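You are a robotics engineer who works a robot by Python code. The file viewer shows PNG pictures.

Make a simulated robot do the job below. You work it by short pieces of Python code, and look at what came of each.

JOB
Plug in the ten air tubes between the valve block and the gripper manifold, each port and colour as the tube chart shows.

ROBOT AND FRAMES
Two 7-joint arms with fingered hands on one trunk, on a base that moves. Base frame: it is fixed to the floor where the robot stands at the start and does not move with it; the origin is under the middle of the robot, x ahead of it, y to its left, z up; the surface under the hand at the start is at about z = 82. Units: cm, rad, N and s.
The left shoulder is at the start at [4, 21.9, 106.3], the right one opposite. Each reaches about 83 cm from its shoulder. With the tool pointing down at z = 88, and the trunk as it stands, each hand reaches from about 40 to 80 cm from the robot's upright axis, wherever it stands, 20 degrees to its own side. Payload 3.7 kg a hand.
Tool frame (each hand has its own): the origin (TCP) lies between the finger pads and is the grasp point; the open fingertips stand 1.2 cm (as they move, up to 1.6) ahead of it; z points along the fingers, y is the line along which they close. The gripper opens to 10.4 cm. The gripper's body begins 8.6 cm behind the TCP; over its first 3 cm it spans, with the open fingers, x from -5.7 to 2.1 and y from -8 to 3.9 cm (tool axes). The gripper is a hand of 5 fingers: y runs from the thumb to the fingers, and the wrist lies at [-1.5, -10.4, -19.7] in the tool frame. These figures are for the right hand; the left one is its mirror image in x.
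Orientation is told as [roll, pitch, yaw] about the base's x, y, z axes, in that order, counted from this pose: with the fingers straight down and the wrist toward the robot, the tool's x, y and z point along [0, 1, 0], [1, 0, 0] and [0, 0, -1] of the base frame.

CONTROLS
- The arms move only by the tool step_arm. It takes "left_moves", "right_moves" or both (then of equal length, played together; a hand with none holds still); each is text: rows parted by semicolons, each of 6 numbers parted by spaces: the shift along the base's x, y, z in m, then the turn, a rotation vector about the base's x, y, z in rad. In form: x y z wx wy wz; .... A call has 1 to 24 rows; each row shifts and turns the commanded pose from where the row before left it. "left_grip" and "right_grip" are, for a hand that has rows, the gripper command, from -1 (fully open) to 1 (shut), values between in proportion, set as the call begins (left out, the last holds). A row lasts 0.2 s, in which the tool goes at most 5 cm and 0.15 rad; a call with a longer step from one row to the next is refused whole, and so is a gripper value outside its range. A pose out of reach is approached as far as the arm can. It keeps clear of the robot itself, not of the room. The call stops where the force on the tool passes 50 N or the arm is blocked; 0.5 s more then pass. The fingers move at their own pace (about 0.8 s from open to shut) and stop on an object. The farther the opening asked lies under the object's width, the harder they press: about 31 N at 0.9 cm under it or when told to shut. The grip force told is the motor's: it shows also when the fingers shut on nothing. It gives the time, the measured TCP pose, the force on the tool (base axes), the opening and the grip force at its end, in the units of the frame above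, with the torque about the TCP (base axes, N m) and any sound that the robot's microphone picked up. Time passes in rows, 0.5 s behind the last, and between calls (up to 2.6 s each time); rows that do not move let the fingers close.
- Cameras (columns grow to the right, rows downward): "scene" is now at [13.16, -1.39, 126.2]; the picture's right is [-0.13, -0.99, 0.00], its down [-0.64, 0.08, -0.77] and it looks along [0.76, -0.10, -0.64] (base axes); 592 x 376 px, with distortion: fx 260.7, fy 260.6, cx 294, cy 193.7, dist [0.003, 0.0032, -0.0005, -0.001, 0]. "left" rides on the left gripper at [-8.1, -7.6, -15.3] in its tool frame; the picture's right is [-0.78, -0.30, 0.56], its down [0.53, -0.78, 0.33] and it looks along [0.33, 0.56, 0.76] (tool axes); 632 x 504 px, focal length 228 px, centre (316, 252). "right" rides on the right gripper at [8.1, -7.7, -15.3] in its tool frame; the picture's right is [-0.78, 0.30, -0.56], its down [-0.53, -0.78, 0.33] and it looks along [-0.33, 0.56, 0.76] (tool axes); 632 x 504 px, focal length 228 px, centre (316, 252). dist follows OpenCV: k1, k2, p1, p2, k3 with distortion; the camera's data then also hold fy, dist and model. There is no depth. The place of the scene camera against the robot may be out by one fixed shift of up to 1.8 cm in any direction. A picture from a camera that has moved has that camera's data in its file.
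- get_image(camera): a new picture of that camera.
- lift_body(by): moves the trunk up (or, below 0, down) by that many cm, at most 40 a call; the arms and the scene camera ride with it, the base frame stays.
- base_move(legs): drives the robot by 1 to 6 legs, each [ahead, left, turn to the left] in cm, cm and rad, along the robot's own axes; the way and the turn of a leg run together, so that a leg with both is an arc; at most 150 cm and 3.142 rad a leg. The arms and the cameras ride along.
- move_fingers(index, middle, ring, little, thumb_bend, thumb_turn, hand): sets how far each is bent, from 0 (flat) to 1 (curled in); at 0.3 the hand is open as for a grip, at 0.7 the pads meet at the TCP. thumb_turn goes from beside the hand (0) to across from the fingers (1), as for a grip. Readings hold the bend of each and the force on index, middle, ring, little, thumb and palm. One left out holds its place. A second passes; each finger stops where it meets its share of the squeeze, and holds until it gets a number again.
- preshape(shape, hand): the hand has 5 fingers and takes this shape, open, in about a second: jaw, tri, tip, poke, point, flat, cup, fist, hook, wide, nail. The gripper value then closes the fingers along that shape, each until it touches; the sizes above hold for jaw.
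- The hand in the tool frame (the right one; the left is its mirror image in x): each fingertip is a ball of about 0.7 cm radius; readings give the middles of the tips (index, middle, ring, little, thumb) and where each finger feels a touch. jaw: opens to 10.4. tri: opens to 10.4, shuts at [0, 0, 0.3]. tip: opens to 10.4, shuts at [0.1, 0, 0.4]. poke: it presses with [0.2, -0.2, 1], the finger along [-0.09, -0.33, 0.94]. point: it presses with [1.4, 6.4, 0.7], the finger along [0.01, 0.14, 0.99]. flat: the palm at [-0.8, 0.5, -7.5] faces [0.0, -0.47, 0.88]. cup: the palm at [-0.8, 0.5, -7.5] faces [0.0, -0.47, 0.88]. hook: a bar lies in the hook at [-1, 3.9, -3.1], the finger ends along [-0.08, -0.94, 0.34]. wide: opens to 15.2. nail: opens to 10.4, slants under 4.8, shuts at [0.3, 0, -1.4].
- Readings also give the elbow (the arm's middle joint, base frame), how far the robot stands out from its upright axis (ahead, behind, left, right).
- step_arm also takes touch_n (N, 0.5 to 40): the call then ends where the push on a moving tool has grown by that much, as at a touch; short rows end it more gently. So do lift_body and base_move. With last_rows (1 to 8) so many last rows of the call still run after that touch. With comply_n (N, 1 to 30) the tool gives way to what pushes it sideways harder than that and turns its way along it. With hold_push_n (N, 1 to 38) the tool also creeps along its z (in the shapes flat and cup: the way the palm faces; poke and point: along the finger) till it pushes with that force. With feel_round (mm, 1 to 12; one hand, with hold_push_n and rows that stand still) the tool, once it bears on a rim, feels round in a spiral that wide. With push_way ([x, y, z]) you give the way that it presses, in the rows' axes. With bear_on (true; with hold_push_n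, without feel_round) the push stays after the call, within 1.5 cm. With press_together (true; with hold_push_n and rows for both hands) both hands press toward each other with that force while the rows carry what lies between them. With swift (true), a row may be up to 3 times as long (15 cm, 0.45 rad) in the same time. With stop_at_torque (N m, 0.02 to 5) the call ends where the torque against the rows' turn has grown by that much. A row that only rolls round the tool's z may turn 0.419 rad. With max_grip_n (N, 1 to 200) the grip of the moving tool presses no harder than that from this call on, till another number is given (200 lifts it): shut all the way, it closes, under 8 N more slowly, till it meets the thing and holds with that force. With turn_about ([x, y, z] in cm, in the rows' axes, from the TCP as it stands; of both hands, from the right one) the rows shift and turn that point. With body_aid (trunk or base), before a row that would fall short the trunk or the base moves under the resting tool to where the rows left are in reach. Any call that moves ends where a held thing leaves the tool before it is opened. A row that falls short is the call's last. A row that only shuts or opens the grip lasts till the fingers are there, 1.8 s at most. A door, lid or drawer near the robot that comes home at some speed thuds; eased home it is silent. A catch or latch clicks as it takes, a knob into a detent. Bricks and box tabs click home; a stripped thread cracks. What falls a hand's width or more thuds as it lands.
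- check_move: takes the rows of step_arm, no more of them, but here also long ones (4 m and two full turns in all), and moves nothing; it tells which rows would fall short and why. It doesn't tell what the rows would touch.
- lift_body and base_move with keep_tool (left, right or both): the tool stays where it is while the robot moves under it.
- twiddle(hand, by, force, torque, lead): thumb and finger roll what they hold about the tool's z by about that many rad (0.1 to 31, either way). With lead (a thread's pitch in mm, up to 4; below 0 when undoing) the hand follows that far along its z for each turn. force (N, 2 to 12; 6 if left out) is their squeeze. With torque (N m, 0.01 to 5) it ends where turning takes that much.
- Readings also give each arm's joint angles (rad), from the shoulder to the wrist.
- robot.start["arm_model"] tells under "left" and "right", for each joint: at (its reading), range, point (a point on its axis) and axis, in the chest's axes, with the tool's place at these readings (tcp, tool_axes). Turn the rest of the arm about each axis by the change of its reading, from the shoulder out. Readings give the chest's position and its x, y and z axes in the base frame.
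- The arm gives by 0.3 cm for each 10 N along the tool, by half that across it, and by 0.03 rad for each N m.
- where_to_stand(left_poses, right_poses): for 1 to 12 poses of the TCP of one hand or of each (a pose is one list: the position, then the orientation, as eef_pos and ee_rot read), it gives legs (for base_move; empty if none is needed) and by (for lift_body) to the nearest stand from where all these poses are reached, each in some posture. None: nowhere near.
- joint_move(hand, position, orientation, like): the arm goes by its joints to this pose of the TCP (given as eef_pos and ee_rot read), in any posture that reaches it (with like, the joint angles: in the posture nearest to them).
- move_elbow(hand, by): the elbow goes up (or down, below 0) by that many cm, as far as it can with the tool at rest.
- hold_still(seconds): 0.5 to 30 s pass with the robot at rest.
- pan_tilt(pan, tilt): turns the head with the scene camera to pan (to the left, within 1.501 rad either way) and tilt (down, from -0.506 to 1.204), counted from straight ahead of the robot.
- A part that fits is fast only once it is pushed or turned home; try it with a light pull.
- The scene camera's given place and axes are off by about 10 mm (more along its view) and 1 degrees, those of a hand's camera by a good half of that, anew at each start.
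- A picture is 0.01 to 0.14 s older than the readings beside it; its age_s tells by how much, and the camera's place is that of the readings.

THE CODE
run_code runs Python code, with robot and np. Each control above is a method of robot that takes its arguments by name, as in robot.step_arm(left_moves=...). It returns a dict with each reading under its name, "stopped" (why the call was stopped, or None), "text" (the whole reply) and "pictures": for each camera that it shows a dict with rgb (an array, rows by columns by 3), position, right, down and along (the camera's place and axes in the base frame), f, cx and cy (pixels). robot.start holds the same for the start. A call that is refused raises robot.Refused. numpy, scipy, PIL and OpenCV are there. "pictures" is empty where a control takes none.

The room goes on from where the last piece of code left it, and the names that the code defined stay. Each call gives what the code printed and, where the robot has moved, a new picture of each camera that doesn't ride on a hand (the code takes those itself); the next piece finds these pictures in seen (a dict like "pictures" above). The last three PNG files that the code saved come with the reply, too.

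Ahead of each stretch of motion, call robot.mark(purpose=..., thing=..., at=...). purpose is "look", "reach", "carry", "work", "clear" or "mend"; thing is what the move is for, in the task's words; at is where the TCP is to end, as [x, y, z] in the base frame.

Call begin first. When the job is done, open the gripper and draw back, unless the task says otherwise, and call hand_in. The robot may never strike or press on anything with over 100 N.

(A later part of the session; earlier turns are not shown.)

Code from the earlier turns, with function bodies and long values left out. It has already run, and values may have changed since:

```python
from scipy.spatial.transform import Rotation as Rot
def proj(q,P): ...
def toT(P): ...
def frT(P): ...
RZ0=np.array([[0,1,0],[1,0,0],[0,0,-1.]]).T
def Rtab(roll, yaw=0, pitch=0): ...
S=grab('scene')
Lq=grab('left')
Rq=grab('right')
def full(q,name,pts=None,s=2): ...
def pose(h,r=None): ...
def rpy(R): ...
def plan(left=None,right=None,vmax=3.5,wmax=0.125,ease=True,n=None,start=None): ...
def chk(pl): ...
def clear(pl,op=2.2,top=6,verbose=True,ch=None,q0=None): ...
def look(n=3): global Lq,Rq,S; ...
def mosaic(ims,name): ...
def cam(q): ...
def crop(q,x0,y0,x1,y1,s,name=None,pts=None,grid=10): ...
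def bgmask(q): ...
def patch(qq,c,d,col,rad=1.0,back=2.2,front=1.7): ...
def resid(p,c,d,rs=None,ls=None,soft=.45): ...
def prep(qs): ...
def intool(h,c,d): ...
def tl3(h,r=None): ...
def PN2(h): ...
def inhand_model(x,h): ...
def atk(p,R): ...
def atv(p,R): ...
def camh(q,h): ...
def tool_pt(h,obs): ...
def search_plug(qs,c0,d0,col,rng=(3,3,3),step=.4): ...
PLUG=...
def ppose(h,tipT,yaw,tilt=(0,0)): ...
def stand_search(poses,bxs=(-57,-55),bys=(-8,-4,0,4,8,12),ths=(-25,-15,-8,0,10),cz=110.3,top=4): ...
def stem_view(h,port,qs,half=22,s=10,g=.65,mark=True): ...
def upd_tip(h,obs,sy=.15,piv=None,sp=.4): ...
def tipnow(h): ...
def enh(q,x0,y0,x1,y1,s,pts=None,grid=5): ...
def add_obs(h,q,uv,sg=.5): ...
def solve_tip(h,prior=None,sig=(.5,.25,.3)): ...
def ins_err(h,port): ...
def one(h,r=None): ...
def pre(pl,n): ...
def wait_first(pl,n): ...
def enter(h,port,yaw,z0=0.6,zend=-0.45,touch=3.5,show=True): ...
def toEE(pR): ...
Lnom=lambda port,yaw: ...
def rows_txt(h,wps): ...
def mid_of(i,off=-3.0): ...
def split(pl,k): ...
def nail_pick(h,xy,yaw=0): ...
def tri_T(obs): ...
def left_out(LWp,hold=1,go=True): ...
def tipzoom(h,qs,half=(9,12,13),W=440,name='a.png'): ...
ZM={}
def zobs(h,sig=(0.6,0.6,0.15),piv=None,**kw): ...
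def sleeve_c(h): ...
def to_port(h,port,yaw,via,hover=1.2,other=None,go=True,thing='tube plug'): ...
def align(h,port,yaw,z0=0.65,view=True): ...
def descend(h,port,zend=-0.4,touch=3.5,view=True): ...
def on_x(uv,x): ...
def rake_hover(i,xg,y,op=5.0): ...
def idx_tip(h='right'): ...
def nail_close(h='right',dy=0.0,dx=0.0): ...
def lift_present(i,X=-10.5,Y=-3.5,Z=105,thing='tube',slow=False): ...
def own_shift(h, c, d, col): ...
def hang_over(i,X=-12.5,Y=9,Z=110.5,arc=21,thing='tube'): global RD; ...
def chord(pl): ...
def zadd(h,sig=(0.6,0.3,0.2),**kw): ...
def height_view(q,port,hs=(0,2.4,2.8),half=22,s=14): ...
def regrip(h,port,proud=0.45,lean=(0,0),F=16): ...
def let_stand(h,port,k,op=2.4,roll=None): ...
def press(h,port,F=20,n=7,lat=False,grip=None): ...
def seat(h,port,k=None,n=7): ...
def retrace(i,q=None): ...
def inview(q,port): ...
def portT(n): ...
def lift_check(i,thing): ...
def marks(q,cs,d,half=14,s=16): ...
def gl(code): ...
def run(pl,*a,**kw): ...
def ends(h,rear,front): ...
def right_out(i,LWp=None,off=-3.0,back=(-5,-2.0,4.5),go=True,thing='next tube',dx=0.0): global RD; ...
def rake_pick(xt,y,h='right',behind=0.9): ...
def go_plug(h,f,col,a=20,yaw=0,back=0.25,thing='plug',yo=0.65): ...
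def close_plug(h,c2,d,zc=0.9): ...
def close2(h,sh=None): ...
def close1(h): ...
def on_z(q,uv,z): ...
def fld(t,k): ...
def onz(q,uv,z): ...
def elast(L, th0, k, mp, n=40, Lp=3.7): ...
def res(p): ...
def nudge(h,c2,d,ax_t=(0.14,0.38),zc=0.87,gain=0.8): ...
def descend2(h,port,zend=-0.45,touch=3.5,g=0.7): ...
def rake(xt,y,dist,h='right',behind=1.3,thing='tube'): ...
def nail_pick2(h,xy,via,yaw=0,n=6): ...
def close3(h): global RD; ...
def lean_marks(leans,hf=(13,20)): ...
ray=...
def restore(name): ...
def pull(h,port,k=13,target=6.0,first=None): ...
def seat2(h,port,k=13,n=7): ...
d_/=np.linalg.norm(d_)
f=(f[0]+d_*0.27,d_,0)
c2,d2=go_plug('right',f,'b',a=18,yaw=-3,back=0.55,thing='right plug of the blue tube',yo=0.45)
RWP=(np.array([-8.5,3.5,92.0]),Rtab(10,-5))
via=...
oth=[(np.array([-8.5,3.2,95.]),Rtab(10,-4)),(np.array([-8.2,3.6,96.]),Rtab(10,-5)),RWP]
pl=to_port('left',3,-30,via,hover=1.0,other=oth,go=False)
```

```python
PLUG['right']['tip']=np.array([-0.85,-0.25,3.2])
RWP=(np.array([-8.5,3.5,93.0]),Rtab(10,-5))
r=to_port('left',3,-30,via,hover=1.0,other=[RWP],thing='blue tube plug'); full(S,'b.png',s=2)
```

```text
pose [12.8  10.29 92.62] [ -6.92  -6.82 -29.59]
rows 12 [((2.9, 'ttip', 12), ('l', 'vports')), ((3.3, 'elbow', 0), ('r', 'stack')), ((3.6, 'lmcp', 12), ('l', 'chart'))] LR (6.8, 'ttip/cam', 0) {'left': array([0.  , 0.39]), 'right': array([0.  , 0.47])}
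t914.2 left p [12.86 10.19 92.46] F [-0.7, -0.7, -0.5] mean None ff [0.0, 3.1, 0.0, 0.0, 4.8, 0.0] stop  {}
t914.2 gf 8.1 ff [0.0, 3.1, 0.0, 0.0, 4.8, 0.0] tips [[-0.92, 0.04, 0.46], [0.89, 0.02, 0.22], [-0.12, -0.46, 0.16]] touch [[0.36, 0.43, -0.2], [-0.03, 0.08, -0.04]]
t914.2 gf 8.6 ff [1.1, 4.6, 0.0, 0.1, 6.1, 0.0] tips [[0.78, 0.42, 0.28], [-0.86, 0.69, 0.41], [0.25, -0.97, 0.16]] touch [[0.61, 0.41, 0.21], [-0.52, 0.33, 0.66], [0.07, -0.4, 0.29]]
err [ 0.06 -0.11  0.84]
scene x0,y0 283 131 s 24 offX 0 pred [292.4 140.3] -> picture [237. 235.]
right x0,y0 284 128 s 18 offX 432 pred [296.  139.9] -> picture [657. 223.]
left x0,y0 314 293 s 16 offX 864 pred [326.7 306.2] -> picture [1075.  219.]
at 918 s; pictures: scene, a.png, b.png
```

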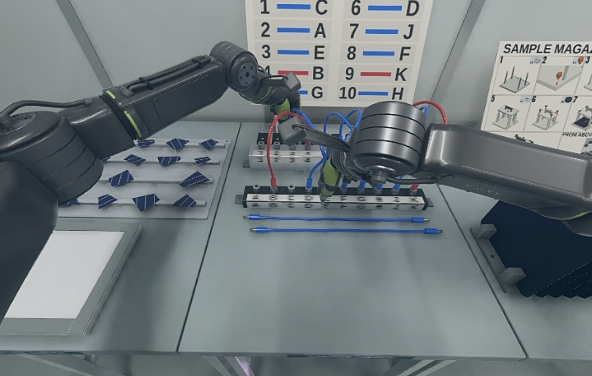

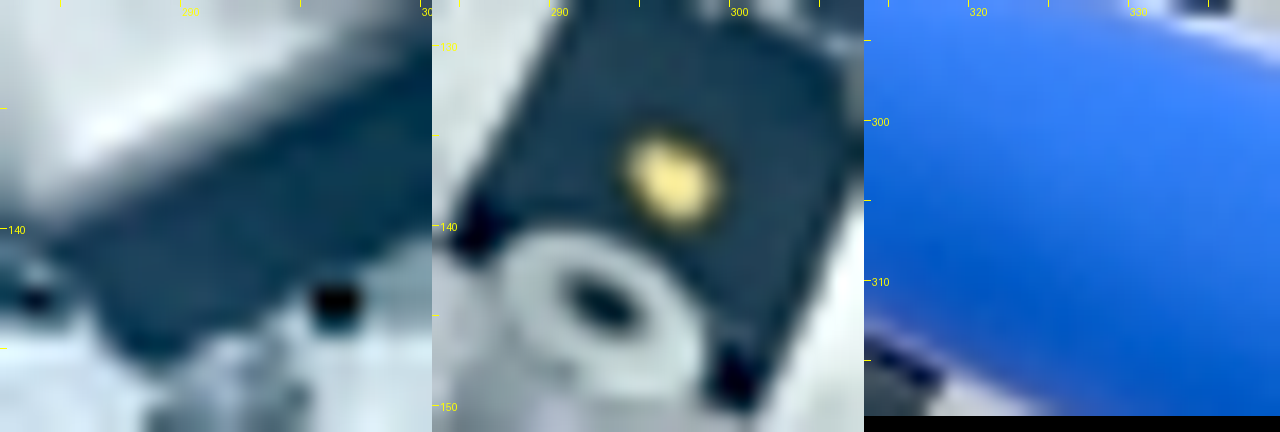

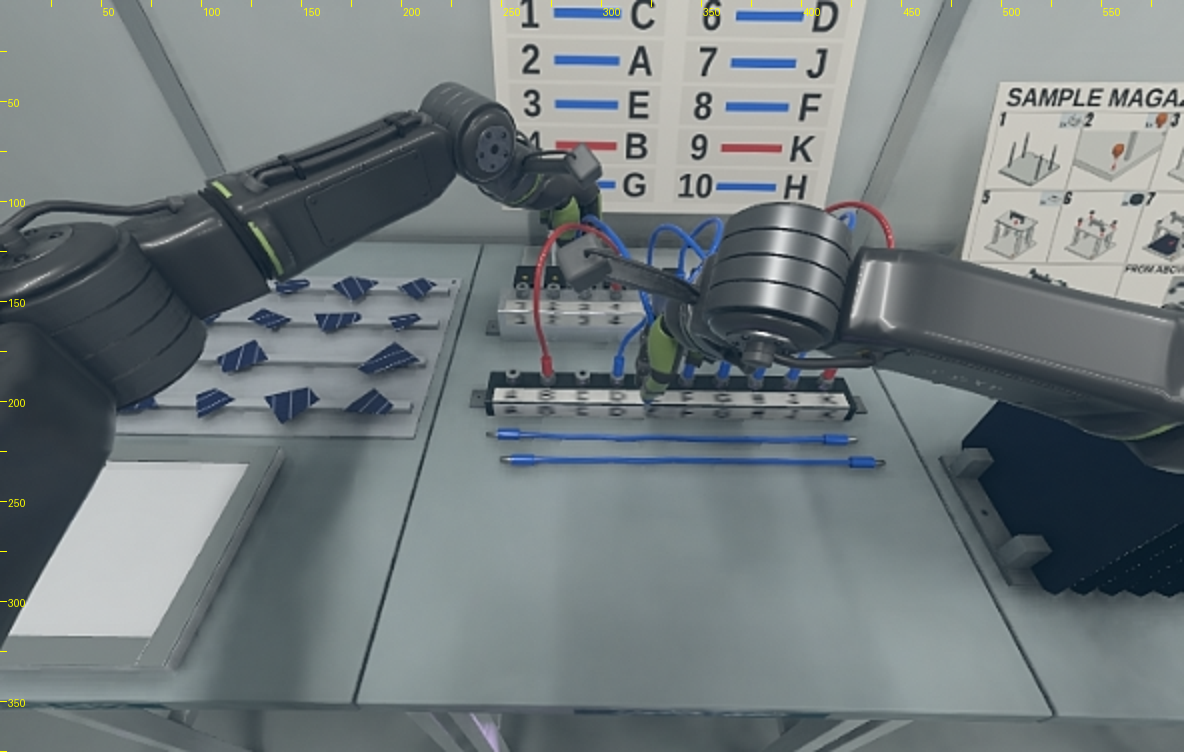

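```python
crop(Rq,270,85,350,160,10,'a.png'); crop(Lq,220,210,400,370,5,'b.png')
r=robot.get_image(camera='left'); print({k:v for k,v in r.items() if k not in ('pictures',)})
```

```text
{'stopped': None, 'text': 'taken', 'taken': ''}
at 921 s; pictures: a.png, b.png
```

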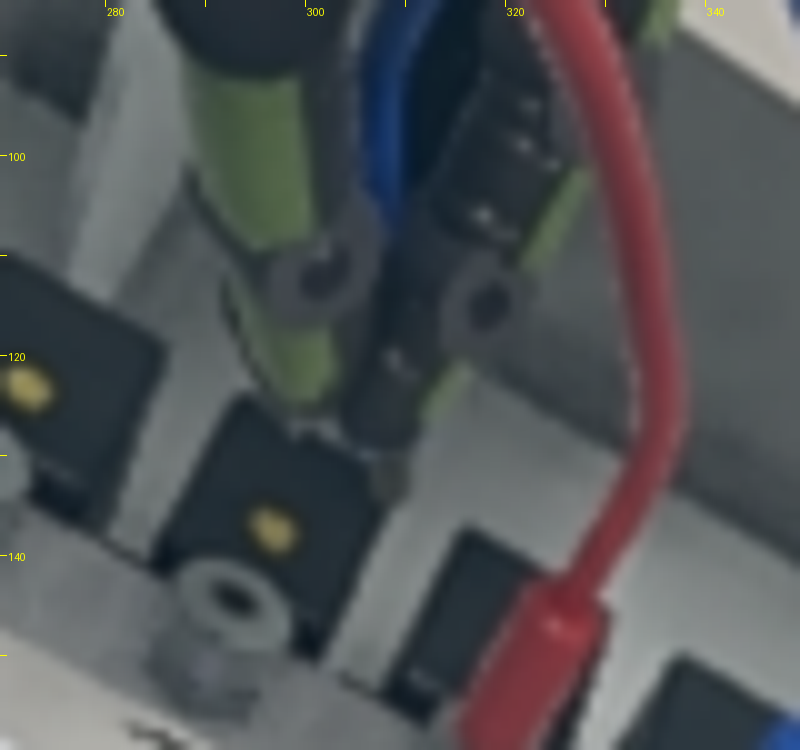

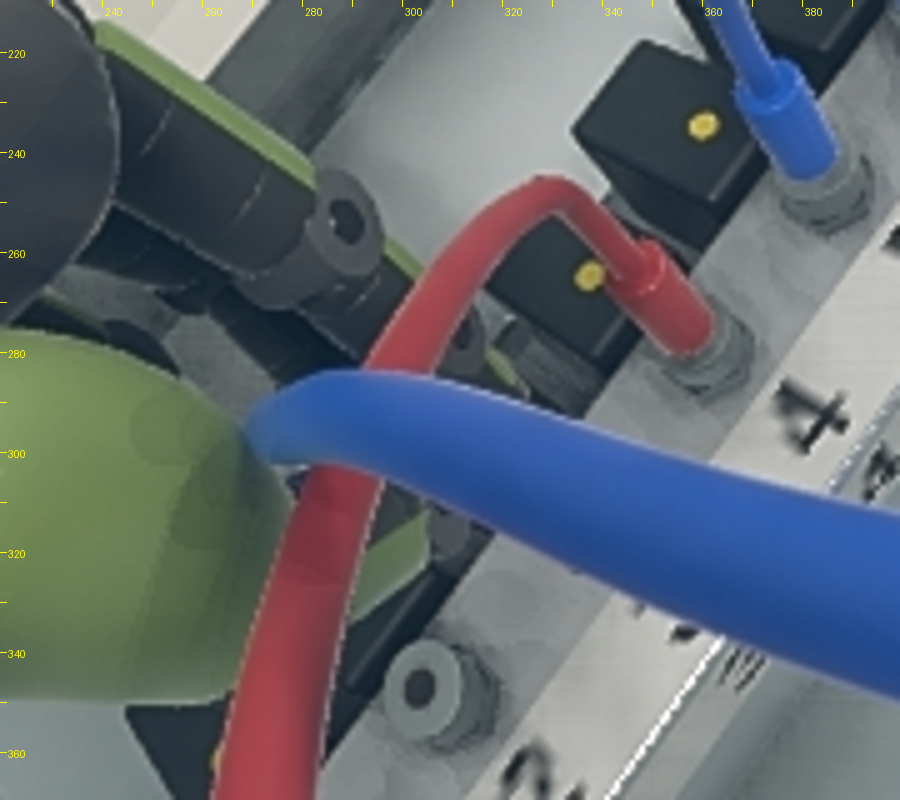

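```python
Tp,rt=tri_T([(Lq,(323,277)),(Rq,(308.5,132.5))]); Tp=toT(Tp); p,R=pose('left'); print(rt,'tip tool',R.T@(Tp-p),'rel port',Tp-portT(3))
piv=np.array([0.0,0.55,-0.3]); dt=R.T@(Tp-p)-piv; print(np.linalg.norm(dt),dt/np.linalg.norm(dt),R@dt/np.linalg.norm(dt))
PE=portT('E')
for RW in [(np.array([-3.5,2.5,91.5]),Rtab(10,-8)),(np.array([-1,2,90.5]),Rtab(12,-8,-5)),(np.array([-4,4,91.]),Rtab(14,0,-10))]:
    for pit in (0,12):
        RL=Rot.from_euler('z',-25,degrees=True).as_matrix()@Rot.from_euler('xy',[-7,pit],degrees=True).as_matrix()@RZ0
        pl={'left':[(np.array([12,10.5,91.]),RL)]*2,'right':[RW]*2}; print(RW[0],pit,chord(pl)[0]); clear(pl,top=2)
```

```text
[4.097903576702984, 2.6873548983797] tip tool [-0.43  2.02  2.55] rel port [ 1.49 -1.59  1.89]
3.235477414315391 [-0.13  0.46  0.88] [ 0.37 -0.48 -0.8 ]
[-3.5  2.5 91.5] 0 18.0
rows 1 [((1.2, 'mdip', 0), ('l', 'vports')), ((2.0, 'mdip', 1), ('l', 'sol'))] LR (6.3, 'cam/palm', 1) {'left': array([0.  , 0.73]), 'right': array([0.  , 0.67])}
[-3.5  2.5 91.5] 12 19.0
rows 1 [((0.9, 'mdip', 1), ('l', 'vports')), ((1.7, 'mdip', 0), ('l', 'sol'))] LR (7.8, 'fa2/cam', 1) {'left': array([0.  , 0.47]), 'right': array([0.  , 0.67])}
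[-1.   2.  90.5] 0 17.0
rows 1 [((1.2, 'mdip', 0), ('l', 'vports')), ((2.0, 'mdip', 1), ('l', 'sol'))] LR (6.7, 'cam/palm', 0) {'left': array([0.  , 0.73]), 'right': array([0.  , 0.54])}
[-1.   2.  90.5] 12 17.0
rows 1 [((0.9, 'mdip', 1), ('l', 'vports')), ((1.7, 'mdip', 0), ('l', 'sol'))] LR (8.2, 'cam/palm', 1) {'left': array([0.  , 0.47]), 'right': array([0.  , 0.54])}
[-4.  4. 91.] 0 18.0
rows 1 [((1.2, 'mdip', 0), ('l', 'vports')), ((2.0, 'mdip', 1), ('l', 'sol'))] LR (7.2, 'cam/imcp', 1) {'left': array([0.  , 0.73]), 'right': array([0.  , 0.43])}
[-4.  4. 91.] 12 19.0
rows 1 [((0.9, 'mdip', 1), ('l', 'vports')), ((1.7, 'mdip', 0), ('l', 'sol'))] LR (9.4, 'cam/imcp', 0) {'left': array([0.  , 0.47]), 'right': array([0.  , 0.43])}
at 921 s; pictures: none, as the robot has not moved
```

```python
RW=(np.array([-2.5,2.6,91.2]),Rtab(11,-8))
RL=Rot.from_euler('z',-25,degrees=True).as_matrix()@Rot.from_euler('xy',[-2,6],degrees=True).as_matrix()@RZ0
pl=plan(left=[(np.array([12.0,10.8,92.6]),RL)],right=[RW],n=5); clear(pl,top=3); print(chord(pl))
robot.mark(purpose='mend',thing='blue tube plug, tipped in the fingers, to valve port 3',at=list(frT([12.0,10.8,92.6])))
r=run(pl,show=False); print(tl3('left')); print(tl3('right'))
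look(3); prep([S,Lq,Rq])
PLUG['left']['tip']=np.array([-0.5,1.5,2.6]); tipzoom('left',[S,Rq,Lq],half=(16,30,36)); full(Rq,'b.png',s=2)
```

```text
rows 5 [((2.7, 'ttip', 0), ('l', 'vports')), ((3.4, 'mdip', 3), ('l', 'sol')), ((3.4, 'lmcp', 5), ('l', 'chart'))] LR (6.5, 'cam/palm', 5) {'left': array([0.  , 0.62]), 'right': array([0.  , 0.54])}
[23. 22. 21. 19. 18. 17.]
t922.2 gf 8.2 ff [0.1, 4.8, 0.1, 0.1, 5.2, 0.0] tips [[-0.94, 0.21, 0.27], [0.89, 0.02, 0.22], [-0.13, -0.35, 0.05]] touch [[0.56, 0.45, -0.19], [0.0, 0.04, 0.02]]
t922.2 gf 12.2 ff [3.3, 9.3, 0.0, 0.0, 10.5, 0.0] tips [[0.78, 0.28, 0.41], [-0.75, 0.59, 0.38], [0.32, -0.88, 0.16]] touch [[0.69, 0.22, 0.4], [-0.39, 0.42, 0.59], [0.14, -0.3, 0.32]]
scene x0,y0 277 122 s 13 offX 0 pred [292.7 137.7] -> picture [211. 211.]
right x0,y0 246 116 s 7 offX 416 pred [276.1 145.6] -> picture [630. 211.]
left x0,y0 286 250 s 6 offX 836 pred [322.1 286.3] -> picture [1055.  221.]
at 926 s; pictures: scene, a.png, b.png
```

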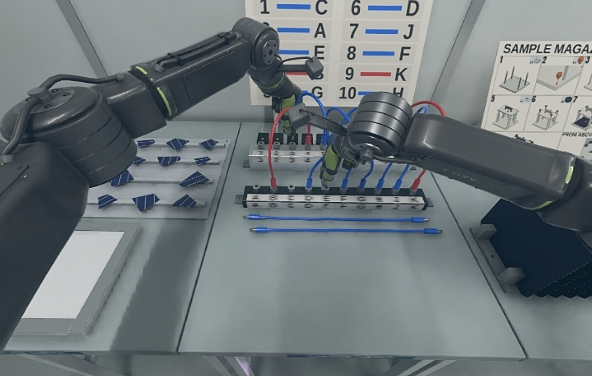

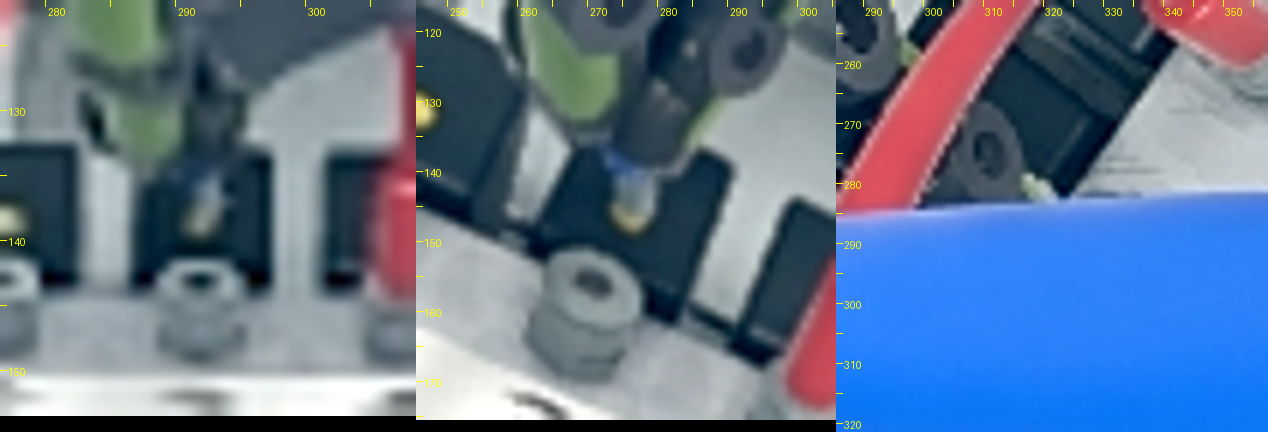

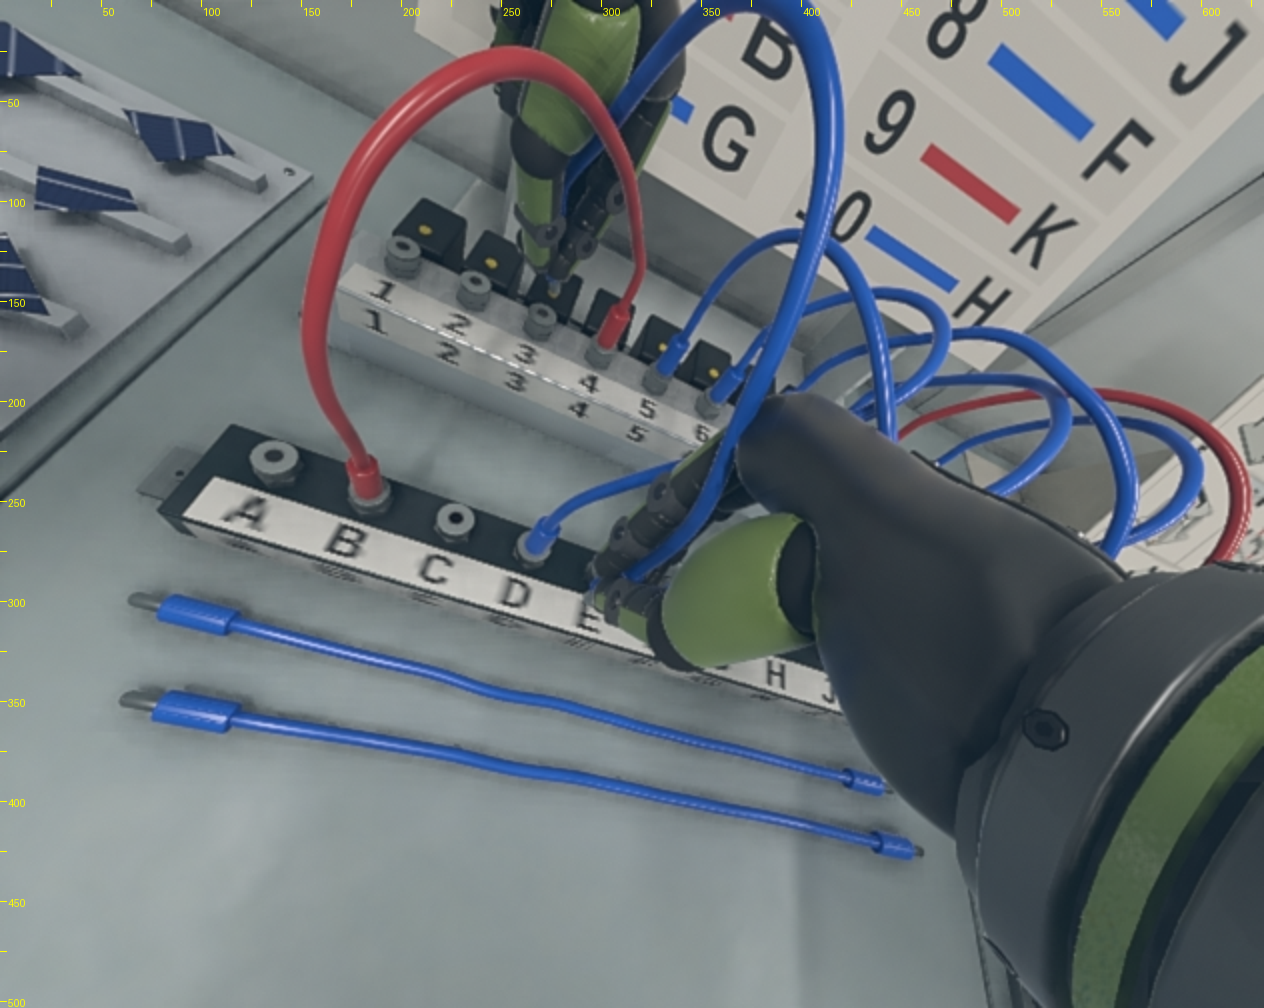

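```python
def Rloc(roll,pitch,yaw): return Rot.from_euler('z',yaw,degrees=True).as_matrix()@Rot.from_euler('xy',[roll,pitch],degrees=True).as_matrix()@RZ0
p,R=pose('left'); tipT=p+R@np.array([-0.5,1.8,2.3])
RL=Rloc(7,15,-22); tgt=portT(3)+[0,0,1.3]-RL@np.array([-0.5,1.8,2.3]); print(tipT-portT(3),tgt)
pl=plan(left=[(tgt,RL)],n=4); o=clear(pl,op=1,top=4); print(chk(pl))
r=run(pl,show=False); print(tl3('left')); print(tl3('right'))
look(3); prep([S,Lq,Rq])
PLUG['left']['tip']=np.array([-0.5,1.8,2.3]); tipzoom('left',[S,Rq,Lq],half=(12,20,30))
```

```text
[ 0.19 -0.34  2.01] [12.04 10.63 92.39]
rows 4 [((2.4, 'itip', 4), ('l', 'vports')), ((2.8, 'lmcp', 4), ('l', 'chart')), ((3.4, 'mdip', 4), ('l', 'sol')), ((3.9, 'itip', 4), ('l', 'valve'))] LR (3.9, 'fa2/cam', 4) {'left': array([0.  , 0.36]), 'right': array([0.  , 0.66])}
(4, 'every row is in reach')
t930.8 gf 8.8 ff [0.0, 3.8, 0.1, 0.0, 5.0, 0.0] tips [[-0.93, 0.15, 0.32], [0.89, 0.02, 0.22], [-0.13, -0.35, 0.05]] touch [[0.36, 0.51, -0.11], [-0.1, 0.09, 0.01]]
t930.8 gf 12.0 ff [3.4, 9.0, 0.1, 0.0, 10.9, 0.0] tips [[0.78, 0.28, 0.41], [-0.92, 0.57, 0.41], [0.32, -0.88, 0.16]] touch [[0.7, 0.31, 0.44], [-0.48, 0.37, 0.59], [0.2, -0.27, 0.23]]
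scene x0,y0 280 128 s 18 offX 0 pred [291.9 139.5] -> picture [223. 217.]
right x0,y0 253 129 s 11 offX 432 pred [273.2 148.8] -> picture [660. 223.]
left x0,y0 290 252 s 7 offX 872 pred [320.3 282.3] -> picture [1088.  216.]
at 934 s; pictures: scene, a.png
```

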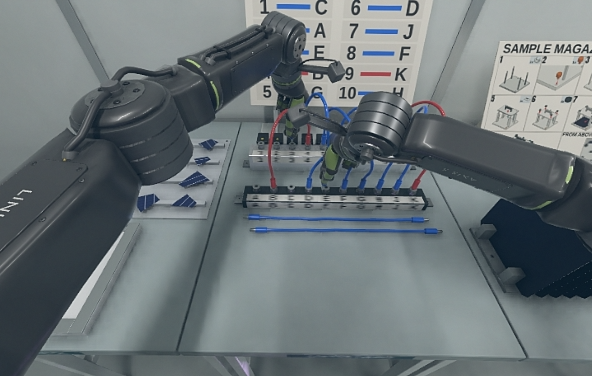

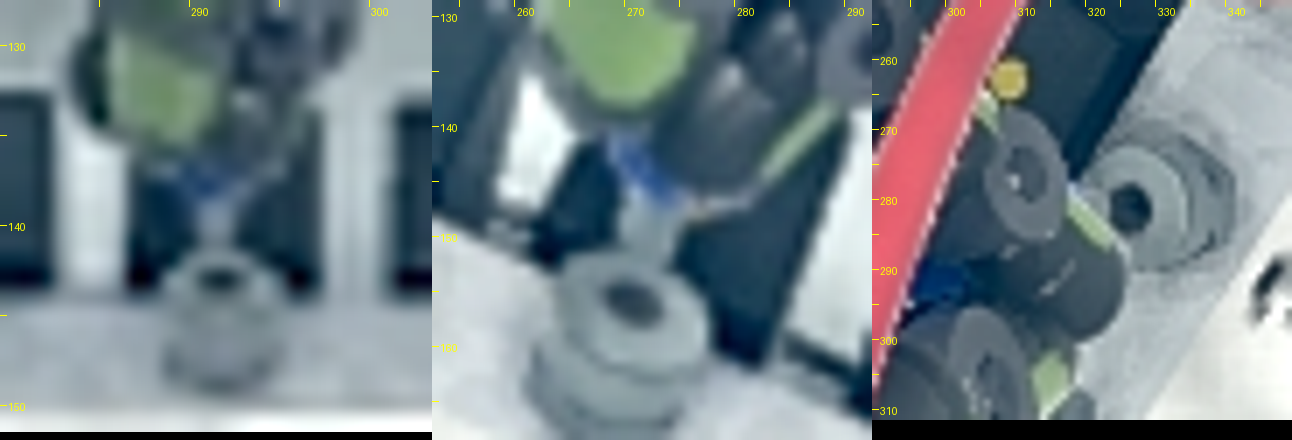

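```python
p,R=pose('left'); qr=cam(Rq); q_,x0,y0,s,off=ZM['right']
uv=(x0+(650-off)/s-0.5,y0+232/s-0.5); rv=ray(qr,uv)[0]; C=np.array(qr['position'])
dist0=np.linalg.norm(frT(portT(3)+[0,0,1.2])-C); piv=np.array([-0.1,0.6,-0.05])
cands=[]
for dd in np.arange(-1.2,1.3,0.4):
    Tw=toT(C+rv*(dist0+dd)); t=R.T@(Tw-p); d=(t-piv); L=np.linalg.norm(d); d/=L
    rear=t-d*3.5; fr=t-d*1.1
    print('%.1f'%dd,'tip',t,'rel',Tw-portT(3),'L %.2f'%L,'d',d,'own tip',proj(cam(Lq),frT(Tw))[0],'rear',proj(cam(Lq),frT(p+R@rear))[0],'front in R',proj(qr,frT(p+R@fr))[0],'S',proj(cam(S),frT(Tw))[0])
mosaic([enh(Lq,280,262,335,312,12),enh(Rq,255,110,300,165,11)],'a.png')
```

```text
-1.2 tip [-0.83  0.74  1.87] rel [-1.06 -0.05  1.79] L 2.06 d [-0.36  0.07  0.93] own tip [324.55 290.02] rear [289.06 292.34] front in R [273.91 139.39] S [291.89 139.72]
-0.8 tip [-0.71  1.08  2.05] rel [-0.75 -0.02  1.54] L 2.24 d [-0.27  0.21  0.94] own tip [323.35 287.7 ] rear [292.71 293.66] front in R [273.76 140.32] S [291.8  139.83]
-0.4 tip [-0.59  1.41  2.24] rel [-0.44  0.01  1.29] L 2.48 d [-0.2   0.33  0.92] own tip [322.2  285.45] rear [296.34 294.14] front in R [273.61 141.3 ] S [291.71 139.93]
0.0 tip [-0.47  1.74  2.42] rel [-0.12  0.03  1.05] L 2.75 d [-0.14  0.42  0.9 ] own tip [321.08 283.29] rear [299.53 293.89] front in R [273.46 142.21] S [291.63 140.03]
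0.4 tip [-0.36  2.08  2.61] rel [0.19 0.06 0.8 ] L 3.05 d [-0.08  0.48  0.87] own tip [320.01 281.21] rear [302.12 293.06] front in R [273.33 143.03] S [291.54 140.13]
0.8 tip [-0.24  2.41  2.8 ] rel [0.5  0.09 0.55] L 3.38 d [-0.04  0.54  0.84] own tip [318.97 279.19] rear [304.14 291.84] front in R [273.22 143.73] S [291.46 140.22]
1.2 tip [-0.12  2.75  2.98] rel [0.81 0.11 0.3 ] L 3.71 d [-0.    0.58  0.82] own tip [317.97 277.25] rear [305.65 290.36] front in R [273.13 144.33] S [291.37 140.32]
at 934 s; pictures: a.png
```

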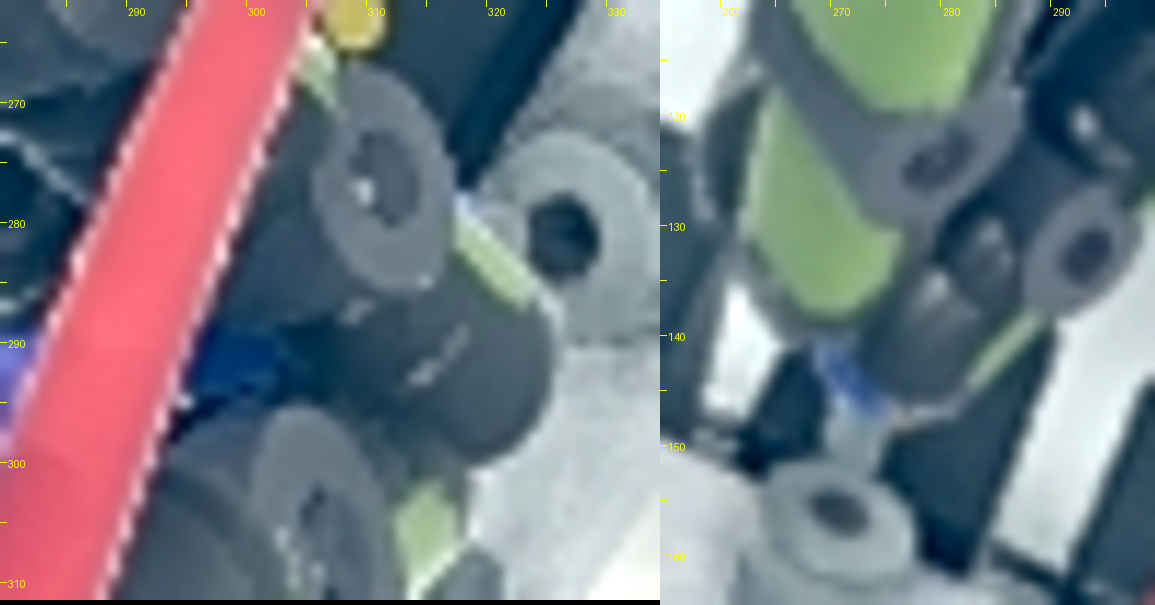

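```python
PLUG['left']={'tip':np.array([-0.35,2.1,2.62]),'d':np.array([-0.08,0.48,0.87]),'piv':np.array([-0.1,0.6,-0.05])}
print(ins_err('left',3))
robot.mark(purpose='work',thing='blue tube plug into valve port 3',at=list(frT(pose('left')[0]+[0.4,-0.3,-1.5])))
r=descend2('left',3,zend=-0.25,touch=2.5,g=0.8)
```

```text
[0.21 0.06 0.78]
t936.1 left p [11.87 10.39 91.43] F [0.3, 0.5, 2.4] mean None ff [0.0, 4.5, 0.0, 0.0, 5.5, 0.0] stop  {}
err [ 0.11 -0.14 -0.02]
t936.1 gf 10.2 ff [0.0, 4.5, 0.0, 0.0, 5.5, 0.0] tips [[-0.93, 0.15, 0.32], [0.89, 0.02, 0.22], [-0.13, -0.35, 0.05]] touch [[0.43, 0.52, -0.2], [-0.1, 0.12, -0.01]]
sleeve rel port [-0.64  0.07  2.96]
scene x0,y0 283 134 s 24 offX 0 pred [292.2 143. ] -> picture [234. 228.]
right x0,y0 259 143 s 16 offX 432 pred [271.9 156. ] -> picture [646. 216.]
left x0,y0 304 266 s 15 offX 848 pred [318.  280.1] -> picture [1065.  219.]
at 940 s; pictures: scene, a.png
```

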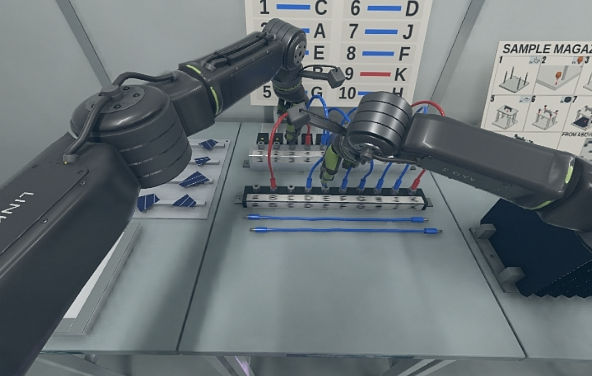

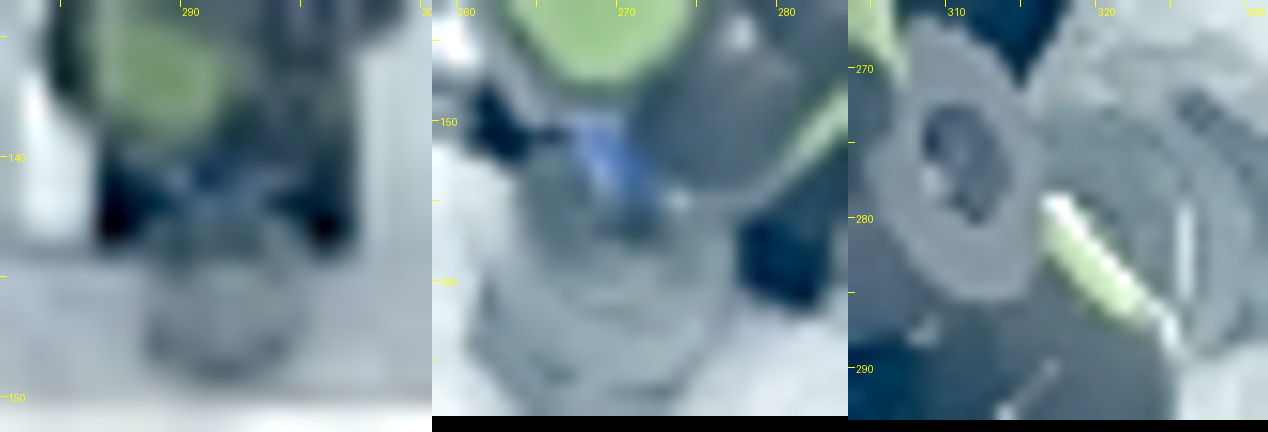

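```python
import inspect
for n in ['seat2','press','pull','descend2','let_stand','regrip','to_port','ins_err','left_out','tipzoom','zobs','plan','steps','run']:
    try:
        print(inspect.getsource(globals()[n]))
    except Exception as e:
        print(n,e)
```

```text
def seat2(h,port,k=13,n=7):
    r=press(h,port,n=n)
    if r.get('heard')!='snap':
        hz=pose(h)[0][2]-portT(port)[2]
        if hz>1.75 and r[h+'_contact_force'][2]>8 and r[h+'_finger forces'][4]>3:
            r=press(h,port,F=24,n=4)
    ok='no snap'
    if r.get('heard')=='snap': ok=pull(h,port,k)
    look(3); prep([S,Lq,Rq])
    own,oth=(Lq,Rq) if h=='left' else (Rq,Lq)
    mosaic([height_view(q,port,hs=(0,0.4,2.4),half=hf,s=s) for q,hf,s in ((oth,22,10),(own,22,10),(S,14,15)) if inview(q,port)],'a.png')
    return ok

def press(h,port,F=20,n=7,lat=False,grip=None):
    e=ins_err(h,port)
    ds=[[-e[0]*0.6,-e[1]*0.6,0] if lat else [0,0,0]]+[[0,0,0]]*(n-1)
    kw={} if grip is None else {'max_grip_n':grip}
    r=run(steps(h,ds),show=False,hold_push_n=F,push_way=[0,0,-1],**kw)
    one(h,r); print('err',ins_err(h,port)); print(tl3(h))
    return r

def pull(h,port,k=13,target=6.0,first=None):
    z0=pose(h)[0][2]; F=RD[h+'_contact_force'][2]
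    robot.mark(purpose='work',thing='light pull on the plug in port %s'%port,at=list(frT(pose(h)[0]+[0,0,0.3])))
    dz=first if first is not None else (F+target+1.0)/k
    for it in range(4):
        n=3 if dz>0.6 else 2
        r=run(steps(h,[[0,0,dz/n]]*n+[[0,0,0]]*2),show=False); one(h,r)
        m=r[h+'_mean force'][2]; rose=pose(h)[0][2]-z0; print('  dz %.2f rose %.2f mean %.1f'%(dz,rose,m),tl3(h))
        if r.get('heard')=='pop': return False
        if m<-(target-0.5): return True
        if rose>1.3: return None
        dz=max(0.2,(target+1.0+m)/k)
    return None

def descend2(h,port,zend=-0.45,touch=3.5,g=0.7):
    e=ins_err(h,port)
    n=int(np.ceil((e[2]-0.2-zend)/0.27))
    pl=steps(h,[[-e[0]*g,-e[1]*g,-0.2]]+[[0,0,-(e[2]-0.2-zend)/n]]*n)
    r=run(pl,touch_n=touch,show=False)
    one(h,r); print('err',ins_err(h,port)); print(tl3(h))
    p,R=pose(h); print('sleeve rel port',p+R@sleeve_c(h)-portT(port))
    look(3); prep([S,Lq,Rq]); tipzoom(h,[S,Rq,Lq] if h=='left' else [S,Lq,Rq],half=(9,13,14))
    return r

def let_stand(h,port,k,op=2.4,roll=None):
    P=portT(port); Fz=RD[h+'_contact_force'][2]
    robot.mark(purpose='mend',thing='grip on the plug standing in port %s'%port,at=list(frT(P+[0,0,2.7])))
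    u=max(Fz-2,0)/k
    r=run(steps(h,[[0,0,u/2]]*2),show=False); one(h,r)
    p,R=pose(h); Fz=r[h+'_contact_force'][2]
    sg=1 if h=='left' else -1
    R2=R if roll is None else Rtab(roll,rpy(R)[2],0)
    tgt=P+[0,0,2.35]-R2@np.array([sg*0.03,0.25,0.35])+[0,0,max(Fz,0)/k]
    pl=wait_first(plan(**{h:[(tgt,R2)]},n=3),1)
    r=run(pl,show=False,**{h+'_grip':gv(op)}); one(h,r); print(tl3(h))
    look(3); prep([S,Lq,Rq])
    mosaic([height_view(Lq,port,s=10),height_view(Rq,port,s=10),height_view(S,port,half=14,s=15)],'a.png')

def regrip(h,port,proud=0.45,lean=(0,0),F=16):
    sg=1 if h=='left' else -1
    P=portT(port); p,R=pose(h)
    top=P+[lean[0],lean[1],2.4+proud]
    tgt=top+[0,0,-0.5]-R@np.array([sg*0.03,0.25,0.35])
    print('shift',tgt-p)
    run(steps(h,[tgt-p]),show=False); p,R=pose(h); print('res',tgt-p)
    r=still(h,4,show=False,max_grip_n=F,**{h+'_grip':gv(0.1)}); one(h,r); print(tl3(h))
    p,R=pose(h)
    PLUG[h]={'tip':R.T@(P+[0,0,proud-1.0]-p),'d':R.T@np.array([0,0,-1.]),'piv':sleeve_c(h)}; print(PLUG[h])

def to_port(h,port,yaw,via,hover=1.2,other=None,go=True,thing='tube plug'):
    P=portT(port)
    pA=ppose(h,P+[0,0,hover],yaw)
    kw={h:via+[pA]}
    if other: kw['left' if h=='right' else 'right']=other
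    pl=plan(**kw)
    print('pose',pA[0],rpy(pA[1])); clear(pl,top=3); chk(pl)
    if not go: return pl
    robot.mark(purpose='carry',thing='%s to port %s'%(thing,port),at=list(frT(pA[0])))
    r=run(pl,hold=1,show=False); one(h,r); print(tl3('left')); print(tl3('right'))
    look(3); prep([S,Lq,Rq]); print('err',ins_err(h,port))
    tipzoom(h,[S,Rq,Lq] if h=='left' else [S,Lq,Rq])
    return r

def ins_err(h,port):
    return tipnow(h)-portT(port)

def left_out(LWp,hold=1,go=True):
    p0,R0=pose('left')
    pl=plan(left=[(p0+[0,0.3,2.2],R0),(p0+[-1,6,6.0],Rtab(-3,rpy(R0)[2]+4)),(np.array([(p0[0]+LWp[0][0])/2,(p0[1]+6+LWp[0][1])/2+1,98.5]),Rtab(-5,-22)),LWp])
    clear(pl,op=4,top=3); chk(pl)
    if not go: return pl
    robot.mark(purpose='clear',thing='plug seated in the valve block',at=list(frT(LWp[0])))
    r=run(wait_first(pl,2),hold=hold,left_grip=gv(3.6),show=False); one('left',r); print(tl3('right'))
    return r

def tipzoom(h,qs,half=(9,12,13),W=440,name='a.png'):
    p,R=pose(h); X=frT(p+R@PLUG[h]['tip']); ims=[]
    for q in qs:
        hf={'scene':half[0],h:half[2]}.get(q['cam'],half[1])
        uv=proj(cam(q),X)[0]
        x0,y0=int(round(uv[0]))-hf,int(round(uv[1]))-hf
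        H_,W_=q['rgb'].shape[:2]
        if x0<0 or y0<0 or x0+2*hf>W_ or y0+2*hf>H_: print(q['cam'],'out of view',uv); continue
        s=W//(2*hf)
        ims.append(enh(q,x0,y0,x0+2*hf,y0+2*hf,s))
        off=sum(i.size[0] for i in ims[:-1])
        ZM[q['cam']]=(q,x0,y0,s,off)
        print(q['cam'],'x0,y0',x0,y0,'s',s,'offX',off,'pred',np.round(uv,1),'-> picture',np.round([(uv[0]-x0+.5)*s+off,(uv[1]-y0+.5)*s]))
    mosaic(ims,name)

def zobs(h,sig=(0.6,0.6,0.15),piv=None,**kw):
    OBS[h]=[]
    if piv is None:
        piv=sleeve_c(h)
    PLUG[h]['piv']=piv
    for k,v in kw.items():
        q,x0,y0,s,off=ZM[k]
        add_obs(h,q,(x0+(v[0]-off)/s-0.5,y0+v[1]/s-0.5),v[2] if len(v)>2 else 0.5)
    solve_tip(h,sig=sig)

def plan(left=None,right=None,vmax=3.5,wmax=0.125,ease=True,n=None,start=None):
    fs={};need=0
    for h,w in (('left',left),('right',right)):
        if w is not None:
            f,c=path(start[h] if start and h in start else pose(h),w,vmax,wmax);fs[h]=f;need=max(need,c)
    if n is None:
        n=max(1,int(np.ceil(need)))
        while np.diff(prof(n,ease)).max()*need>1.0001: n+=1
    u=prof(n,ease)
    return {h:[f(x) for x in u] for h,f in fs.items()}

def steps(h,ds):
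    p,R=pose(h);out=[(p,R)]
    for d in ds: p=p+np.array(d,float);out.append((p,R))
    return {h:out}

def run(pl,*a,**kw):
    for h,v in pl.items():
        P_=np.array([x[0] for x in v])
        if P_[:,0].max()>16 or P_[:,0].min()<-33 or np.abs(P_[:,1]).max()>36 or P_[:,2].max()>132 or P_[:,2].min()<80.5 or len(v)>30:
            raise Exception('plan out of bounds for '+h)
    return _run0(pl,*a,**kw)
at 940 s; pictures: none, as the robot has not moved
```

```python
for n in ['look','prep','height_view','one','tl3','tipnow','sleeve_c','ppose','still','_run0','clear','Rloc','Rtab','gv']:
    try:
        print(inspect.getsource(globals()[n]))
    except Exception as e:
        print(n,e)
look(3); prep([S,Lq,Rq])
mosaic([height_view(q,3,hs=(0,0.4,2.4,3.2),half=hf,s=s) for q,hf,s in ((Rq,22,10),(Lq,22,10),(S,14,15)) if inview(q,3)],'a.png')
print(tl3('left'),tl3('right'))
```

```text
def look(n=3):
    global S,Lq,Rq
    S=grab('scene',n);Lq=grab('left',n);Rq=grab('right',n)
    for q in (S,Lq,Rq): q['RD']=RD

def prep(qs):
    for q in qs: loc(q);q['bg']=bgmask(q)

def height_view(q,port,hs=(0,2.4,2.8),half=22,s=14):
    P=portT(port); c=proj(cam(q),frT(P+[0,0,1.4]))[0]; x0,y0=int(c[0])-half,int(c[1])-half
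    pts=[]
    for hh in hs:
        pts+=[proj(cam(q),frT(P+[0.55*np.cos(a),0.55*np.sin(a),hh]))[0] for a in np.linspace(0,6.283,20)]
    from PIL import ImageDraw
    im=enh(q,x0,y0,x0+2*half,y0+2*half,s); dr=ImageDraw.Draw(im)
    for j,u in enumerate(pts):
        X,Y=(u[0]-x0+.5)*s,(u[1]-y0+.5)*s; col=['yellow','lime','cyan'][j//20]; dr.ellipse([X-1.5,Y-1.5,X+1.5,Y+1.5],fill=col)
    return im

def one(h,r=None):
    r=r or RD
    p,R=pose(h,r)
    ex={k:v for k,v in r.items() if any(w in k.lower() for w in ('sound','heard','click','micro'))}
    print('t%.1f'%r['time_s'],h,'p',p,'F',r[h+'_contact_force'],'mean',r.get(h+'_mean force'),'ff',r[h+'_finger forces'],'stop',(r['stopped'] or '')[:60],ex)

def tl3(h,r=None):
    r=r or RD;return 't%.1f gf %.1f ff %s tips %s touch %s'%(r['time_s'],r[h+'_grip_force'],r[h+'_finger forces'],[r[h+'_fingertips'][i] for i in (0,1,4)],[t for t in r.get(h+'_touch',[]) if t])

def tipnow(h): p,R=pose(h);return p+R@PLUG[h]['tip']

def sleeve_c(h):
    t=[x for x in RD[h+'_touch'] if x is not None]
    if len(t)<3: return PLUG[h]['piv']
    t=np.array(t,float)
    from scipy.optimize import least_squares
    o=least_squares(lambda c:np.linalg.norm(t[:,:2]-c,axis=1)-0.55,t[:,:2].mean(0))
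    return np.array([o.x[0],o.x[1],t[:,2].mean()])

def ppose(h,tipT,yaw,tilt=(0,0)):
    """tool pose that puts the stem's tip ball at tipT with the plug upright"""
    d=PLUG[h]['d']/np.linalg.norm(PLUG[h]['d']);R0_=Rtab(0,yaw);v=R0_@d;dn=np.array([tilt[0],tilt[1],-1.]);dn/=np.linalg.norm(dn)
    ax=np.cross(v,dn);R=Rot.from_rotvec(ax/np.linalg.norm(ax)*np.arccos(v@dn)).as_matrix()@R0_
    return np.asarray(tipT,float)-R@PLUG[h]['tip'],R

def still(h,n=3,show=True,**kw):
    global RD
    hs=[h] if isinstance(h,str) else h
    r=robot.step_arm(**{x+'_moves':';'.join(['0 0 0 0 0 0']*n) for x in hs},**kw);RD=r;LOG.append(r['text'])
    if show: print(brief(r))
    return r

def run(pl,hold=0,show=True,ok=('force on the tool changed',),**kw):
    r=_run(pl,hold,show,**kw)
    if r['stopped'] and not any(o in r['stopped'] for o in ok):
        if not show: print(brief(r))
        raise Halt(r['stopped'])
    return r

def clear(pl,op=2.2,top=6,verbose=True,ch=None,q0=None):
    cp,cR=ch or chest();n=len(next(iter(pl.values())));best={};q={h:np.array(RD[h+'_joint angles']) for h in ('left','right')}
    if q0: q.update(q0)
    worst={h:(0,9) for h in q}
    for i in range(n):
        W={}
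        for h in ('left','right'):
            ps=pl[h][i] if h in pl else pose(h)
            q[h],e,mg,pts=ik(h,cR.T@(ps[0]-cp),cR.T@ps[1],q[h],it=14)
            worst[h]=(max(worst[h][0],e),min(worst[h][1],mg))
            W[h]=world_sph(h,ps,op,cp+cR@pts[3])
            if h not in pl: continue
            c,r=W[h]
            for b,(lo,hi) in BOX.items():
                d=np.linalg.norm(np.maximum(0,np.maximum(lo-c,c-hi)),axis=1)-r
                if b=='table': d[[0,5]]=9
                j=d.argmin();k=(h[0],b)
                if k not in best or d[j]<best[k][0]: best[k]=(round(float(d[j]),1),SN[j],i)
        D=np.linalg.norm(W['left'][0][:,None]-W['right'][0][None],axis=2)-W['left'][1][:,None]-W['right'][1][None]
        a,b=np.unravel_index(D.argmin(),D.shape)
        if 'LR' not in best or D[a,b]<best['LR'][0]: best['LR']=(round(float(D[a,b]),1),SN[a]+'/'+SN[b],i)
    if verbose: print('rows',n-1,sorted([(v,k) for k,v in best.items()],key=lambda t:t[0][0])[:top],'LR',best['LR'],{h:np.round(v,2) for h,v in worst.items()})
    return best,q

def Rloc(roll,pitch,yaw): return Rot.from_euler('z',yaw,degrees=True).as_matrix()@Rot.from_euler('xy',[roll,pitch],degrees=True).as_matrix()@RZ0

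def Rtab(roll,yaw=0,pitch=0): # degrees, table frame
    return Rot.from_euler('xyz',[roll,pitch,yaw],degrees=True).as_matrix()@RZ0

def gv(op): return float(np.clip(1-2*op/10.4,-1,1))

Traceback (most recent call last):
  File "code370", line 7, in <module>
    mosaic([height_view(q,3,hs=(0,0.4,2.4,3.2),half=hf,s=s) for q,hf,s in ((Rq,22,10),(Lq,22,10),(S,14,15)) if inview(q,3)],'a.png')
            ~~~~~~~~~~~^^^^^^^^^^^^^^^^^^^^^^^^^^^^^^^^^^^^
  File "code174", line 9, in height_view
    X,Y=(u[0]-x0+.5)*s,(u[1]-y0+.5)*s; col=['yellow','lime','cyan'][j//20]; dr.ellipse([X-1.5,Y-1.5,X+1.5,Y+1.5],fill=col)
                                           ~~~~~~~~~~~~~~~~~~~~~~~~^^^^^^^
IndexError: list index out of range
at 945 s; pictures: none, as the robot has not moved
```

```python
mosaic([height_view(q,3,hs=(0,2.4,3.2),half=hf,s=s) for q,hf,s in ((Rq,22,10),(Lq,22,10),(S,14,15)) if inview(q,3)],'a.png')
print(tl3('left')); print(tl3('right')); one('left'); print(PLUG['left'],ins_err('left',3), sleeve_c('left'))
p,R=pose('left'); print(p,rpy(R), p+R@sleeve_c('left')-portT(3))
full(S,'b.png') if 'full' in globals() else None
```

```text
t936.1 gf 10.2 ff [0.0, 4.5, 0.0, 0.0, 5.5, 0.0] tips [[-0.93, 0.15, 0.32], [0.89, 0.02, 0.22], [-0.13, -0.35, 0.05]] touch [[0.43, 0.52, -0.2], [-0.1, 0.12, -0.01]]
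t936.1 gf 12.1 ff [3.5, 9.2, 0.0, 0.0, 10.9, 0.1] tips [[0.78, 0.28, 0.41], [-0.92, 0.57, 0.41], [0.37, -0.84, 0.21]] touch [[0.72, 0.3, 0.42], [-0.53, 0.3, 0.53], [0.17, -0.34, 0.27]]
t936.1 left p [11.87 10.39 91.43] F [0.3, 0.5, 2.4] mean None ff [0.0, 4.5, 0.0, 0.0, 5.5, 0.0] stop  {}
{'tip': array([-0.35,  2.1 ,  2.62]), 'd': array([-0.08,  0.48,  0.87]), 'piv': array([-0.1 ,  0.6 , -0.05])} [ 0.11 -0.14 -0.02] [-0.1   0.6  -0.05]
[11.87 10.39 91.43] [  7.16  14.67 -21.91] [-0.64  0.07  2.96]
at 945 s; pictures: a.png, b.png
```

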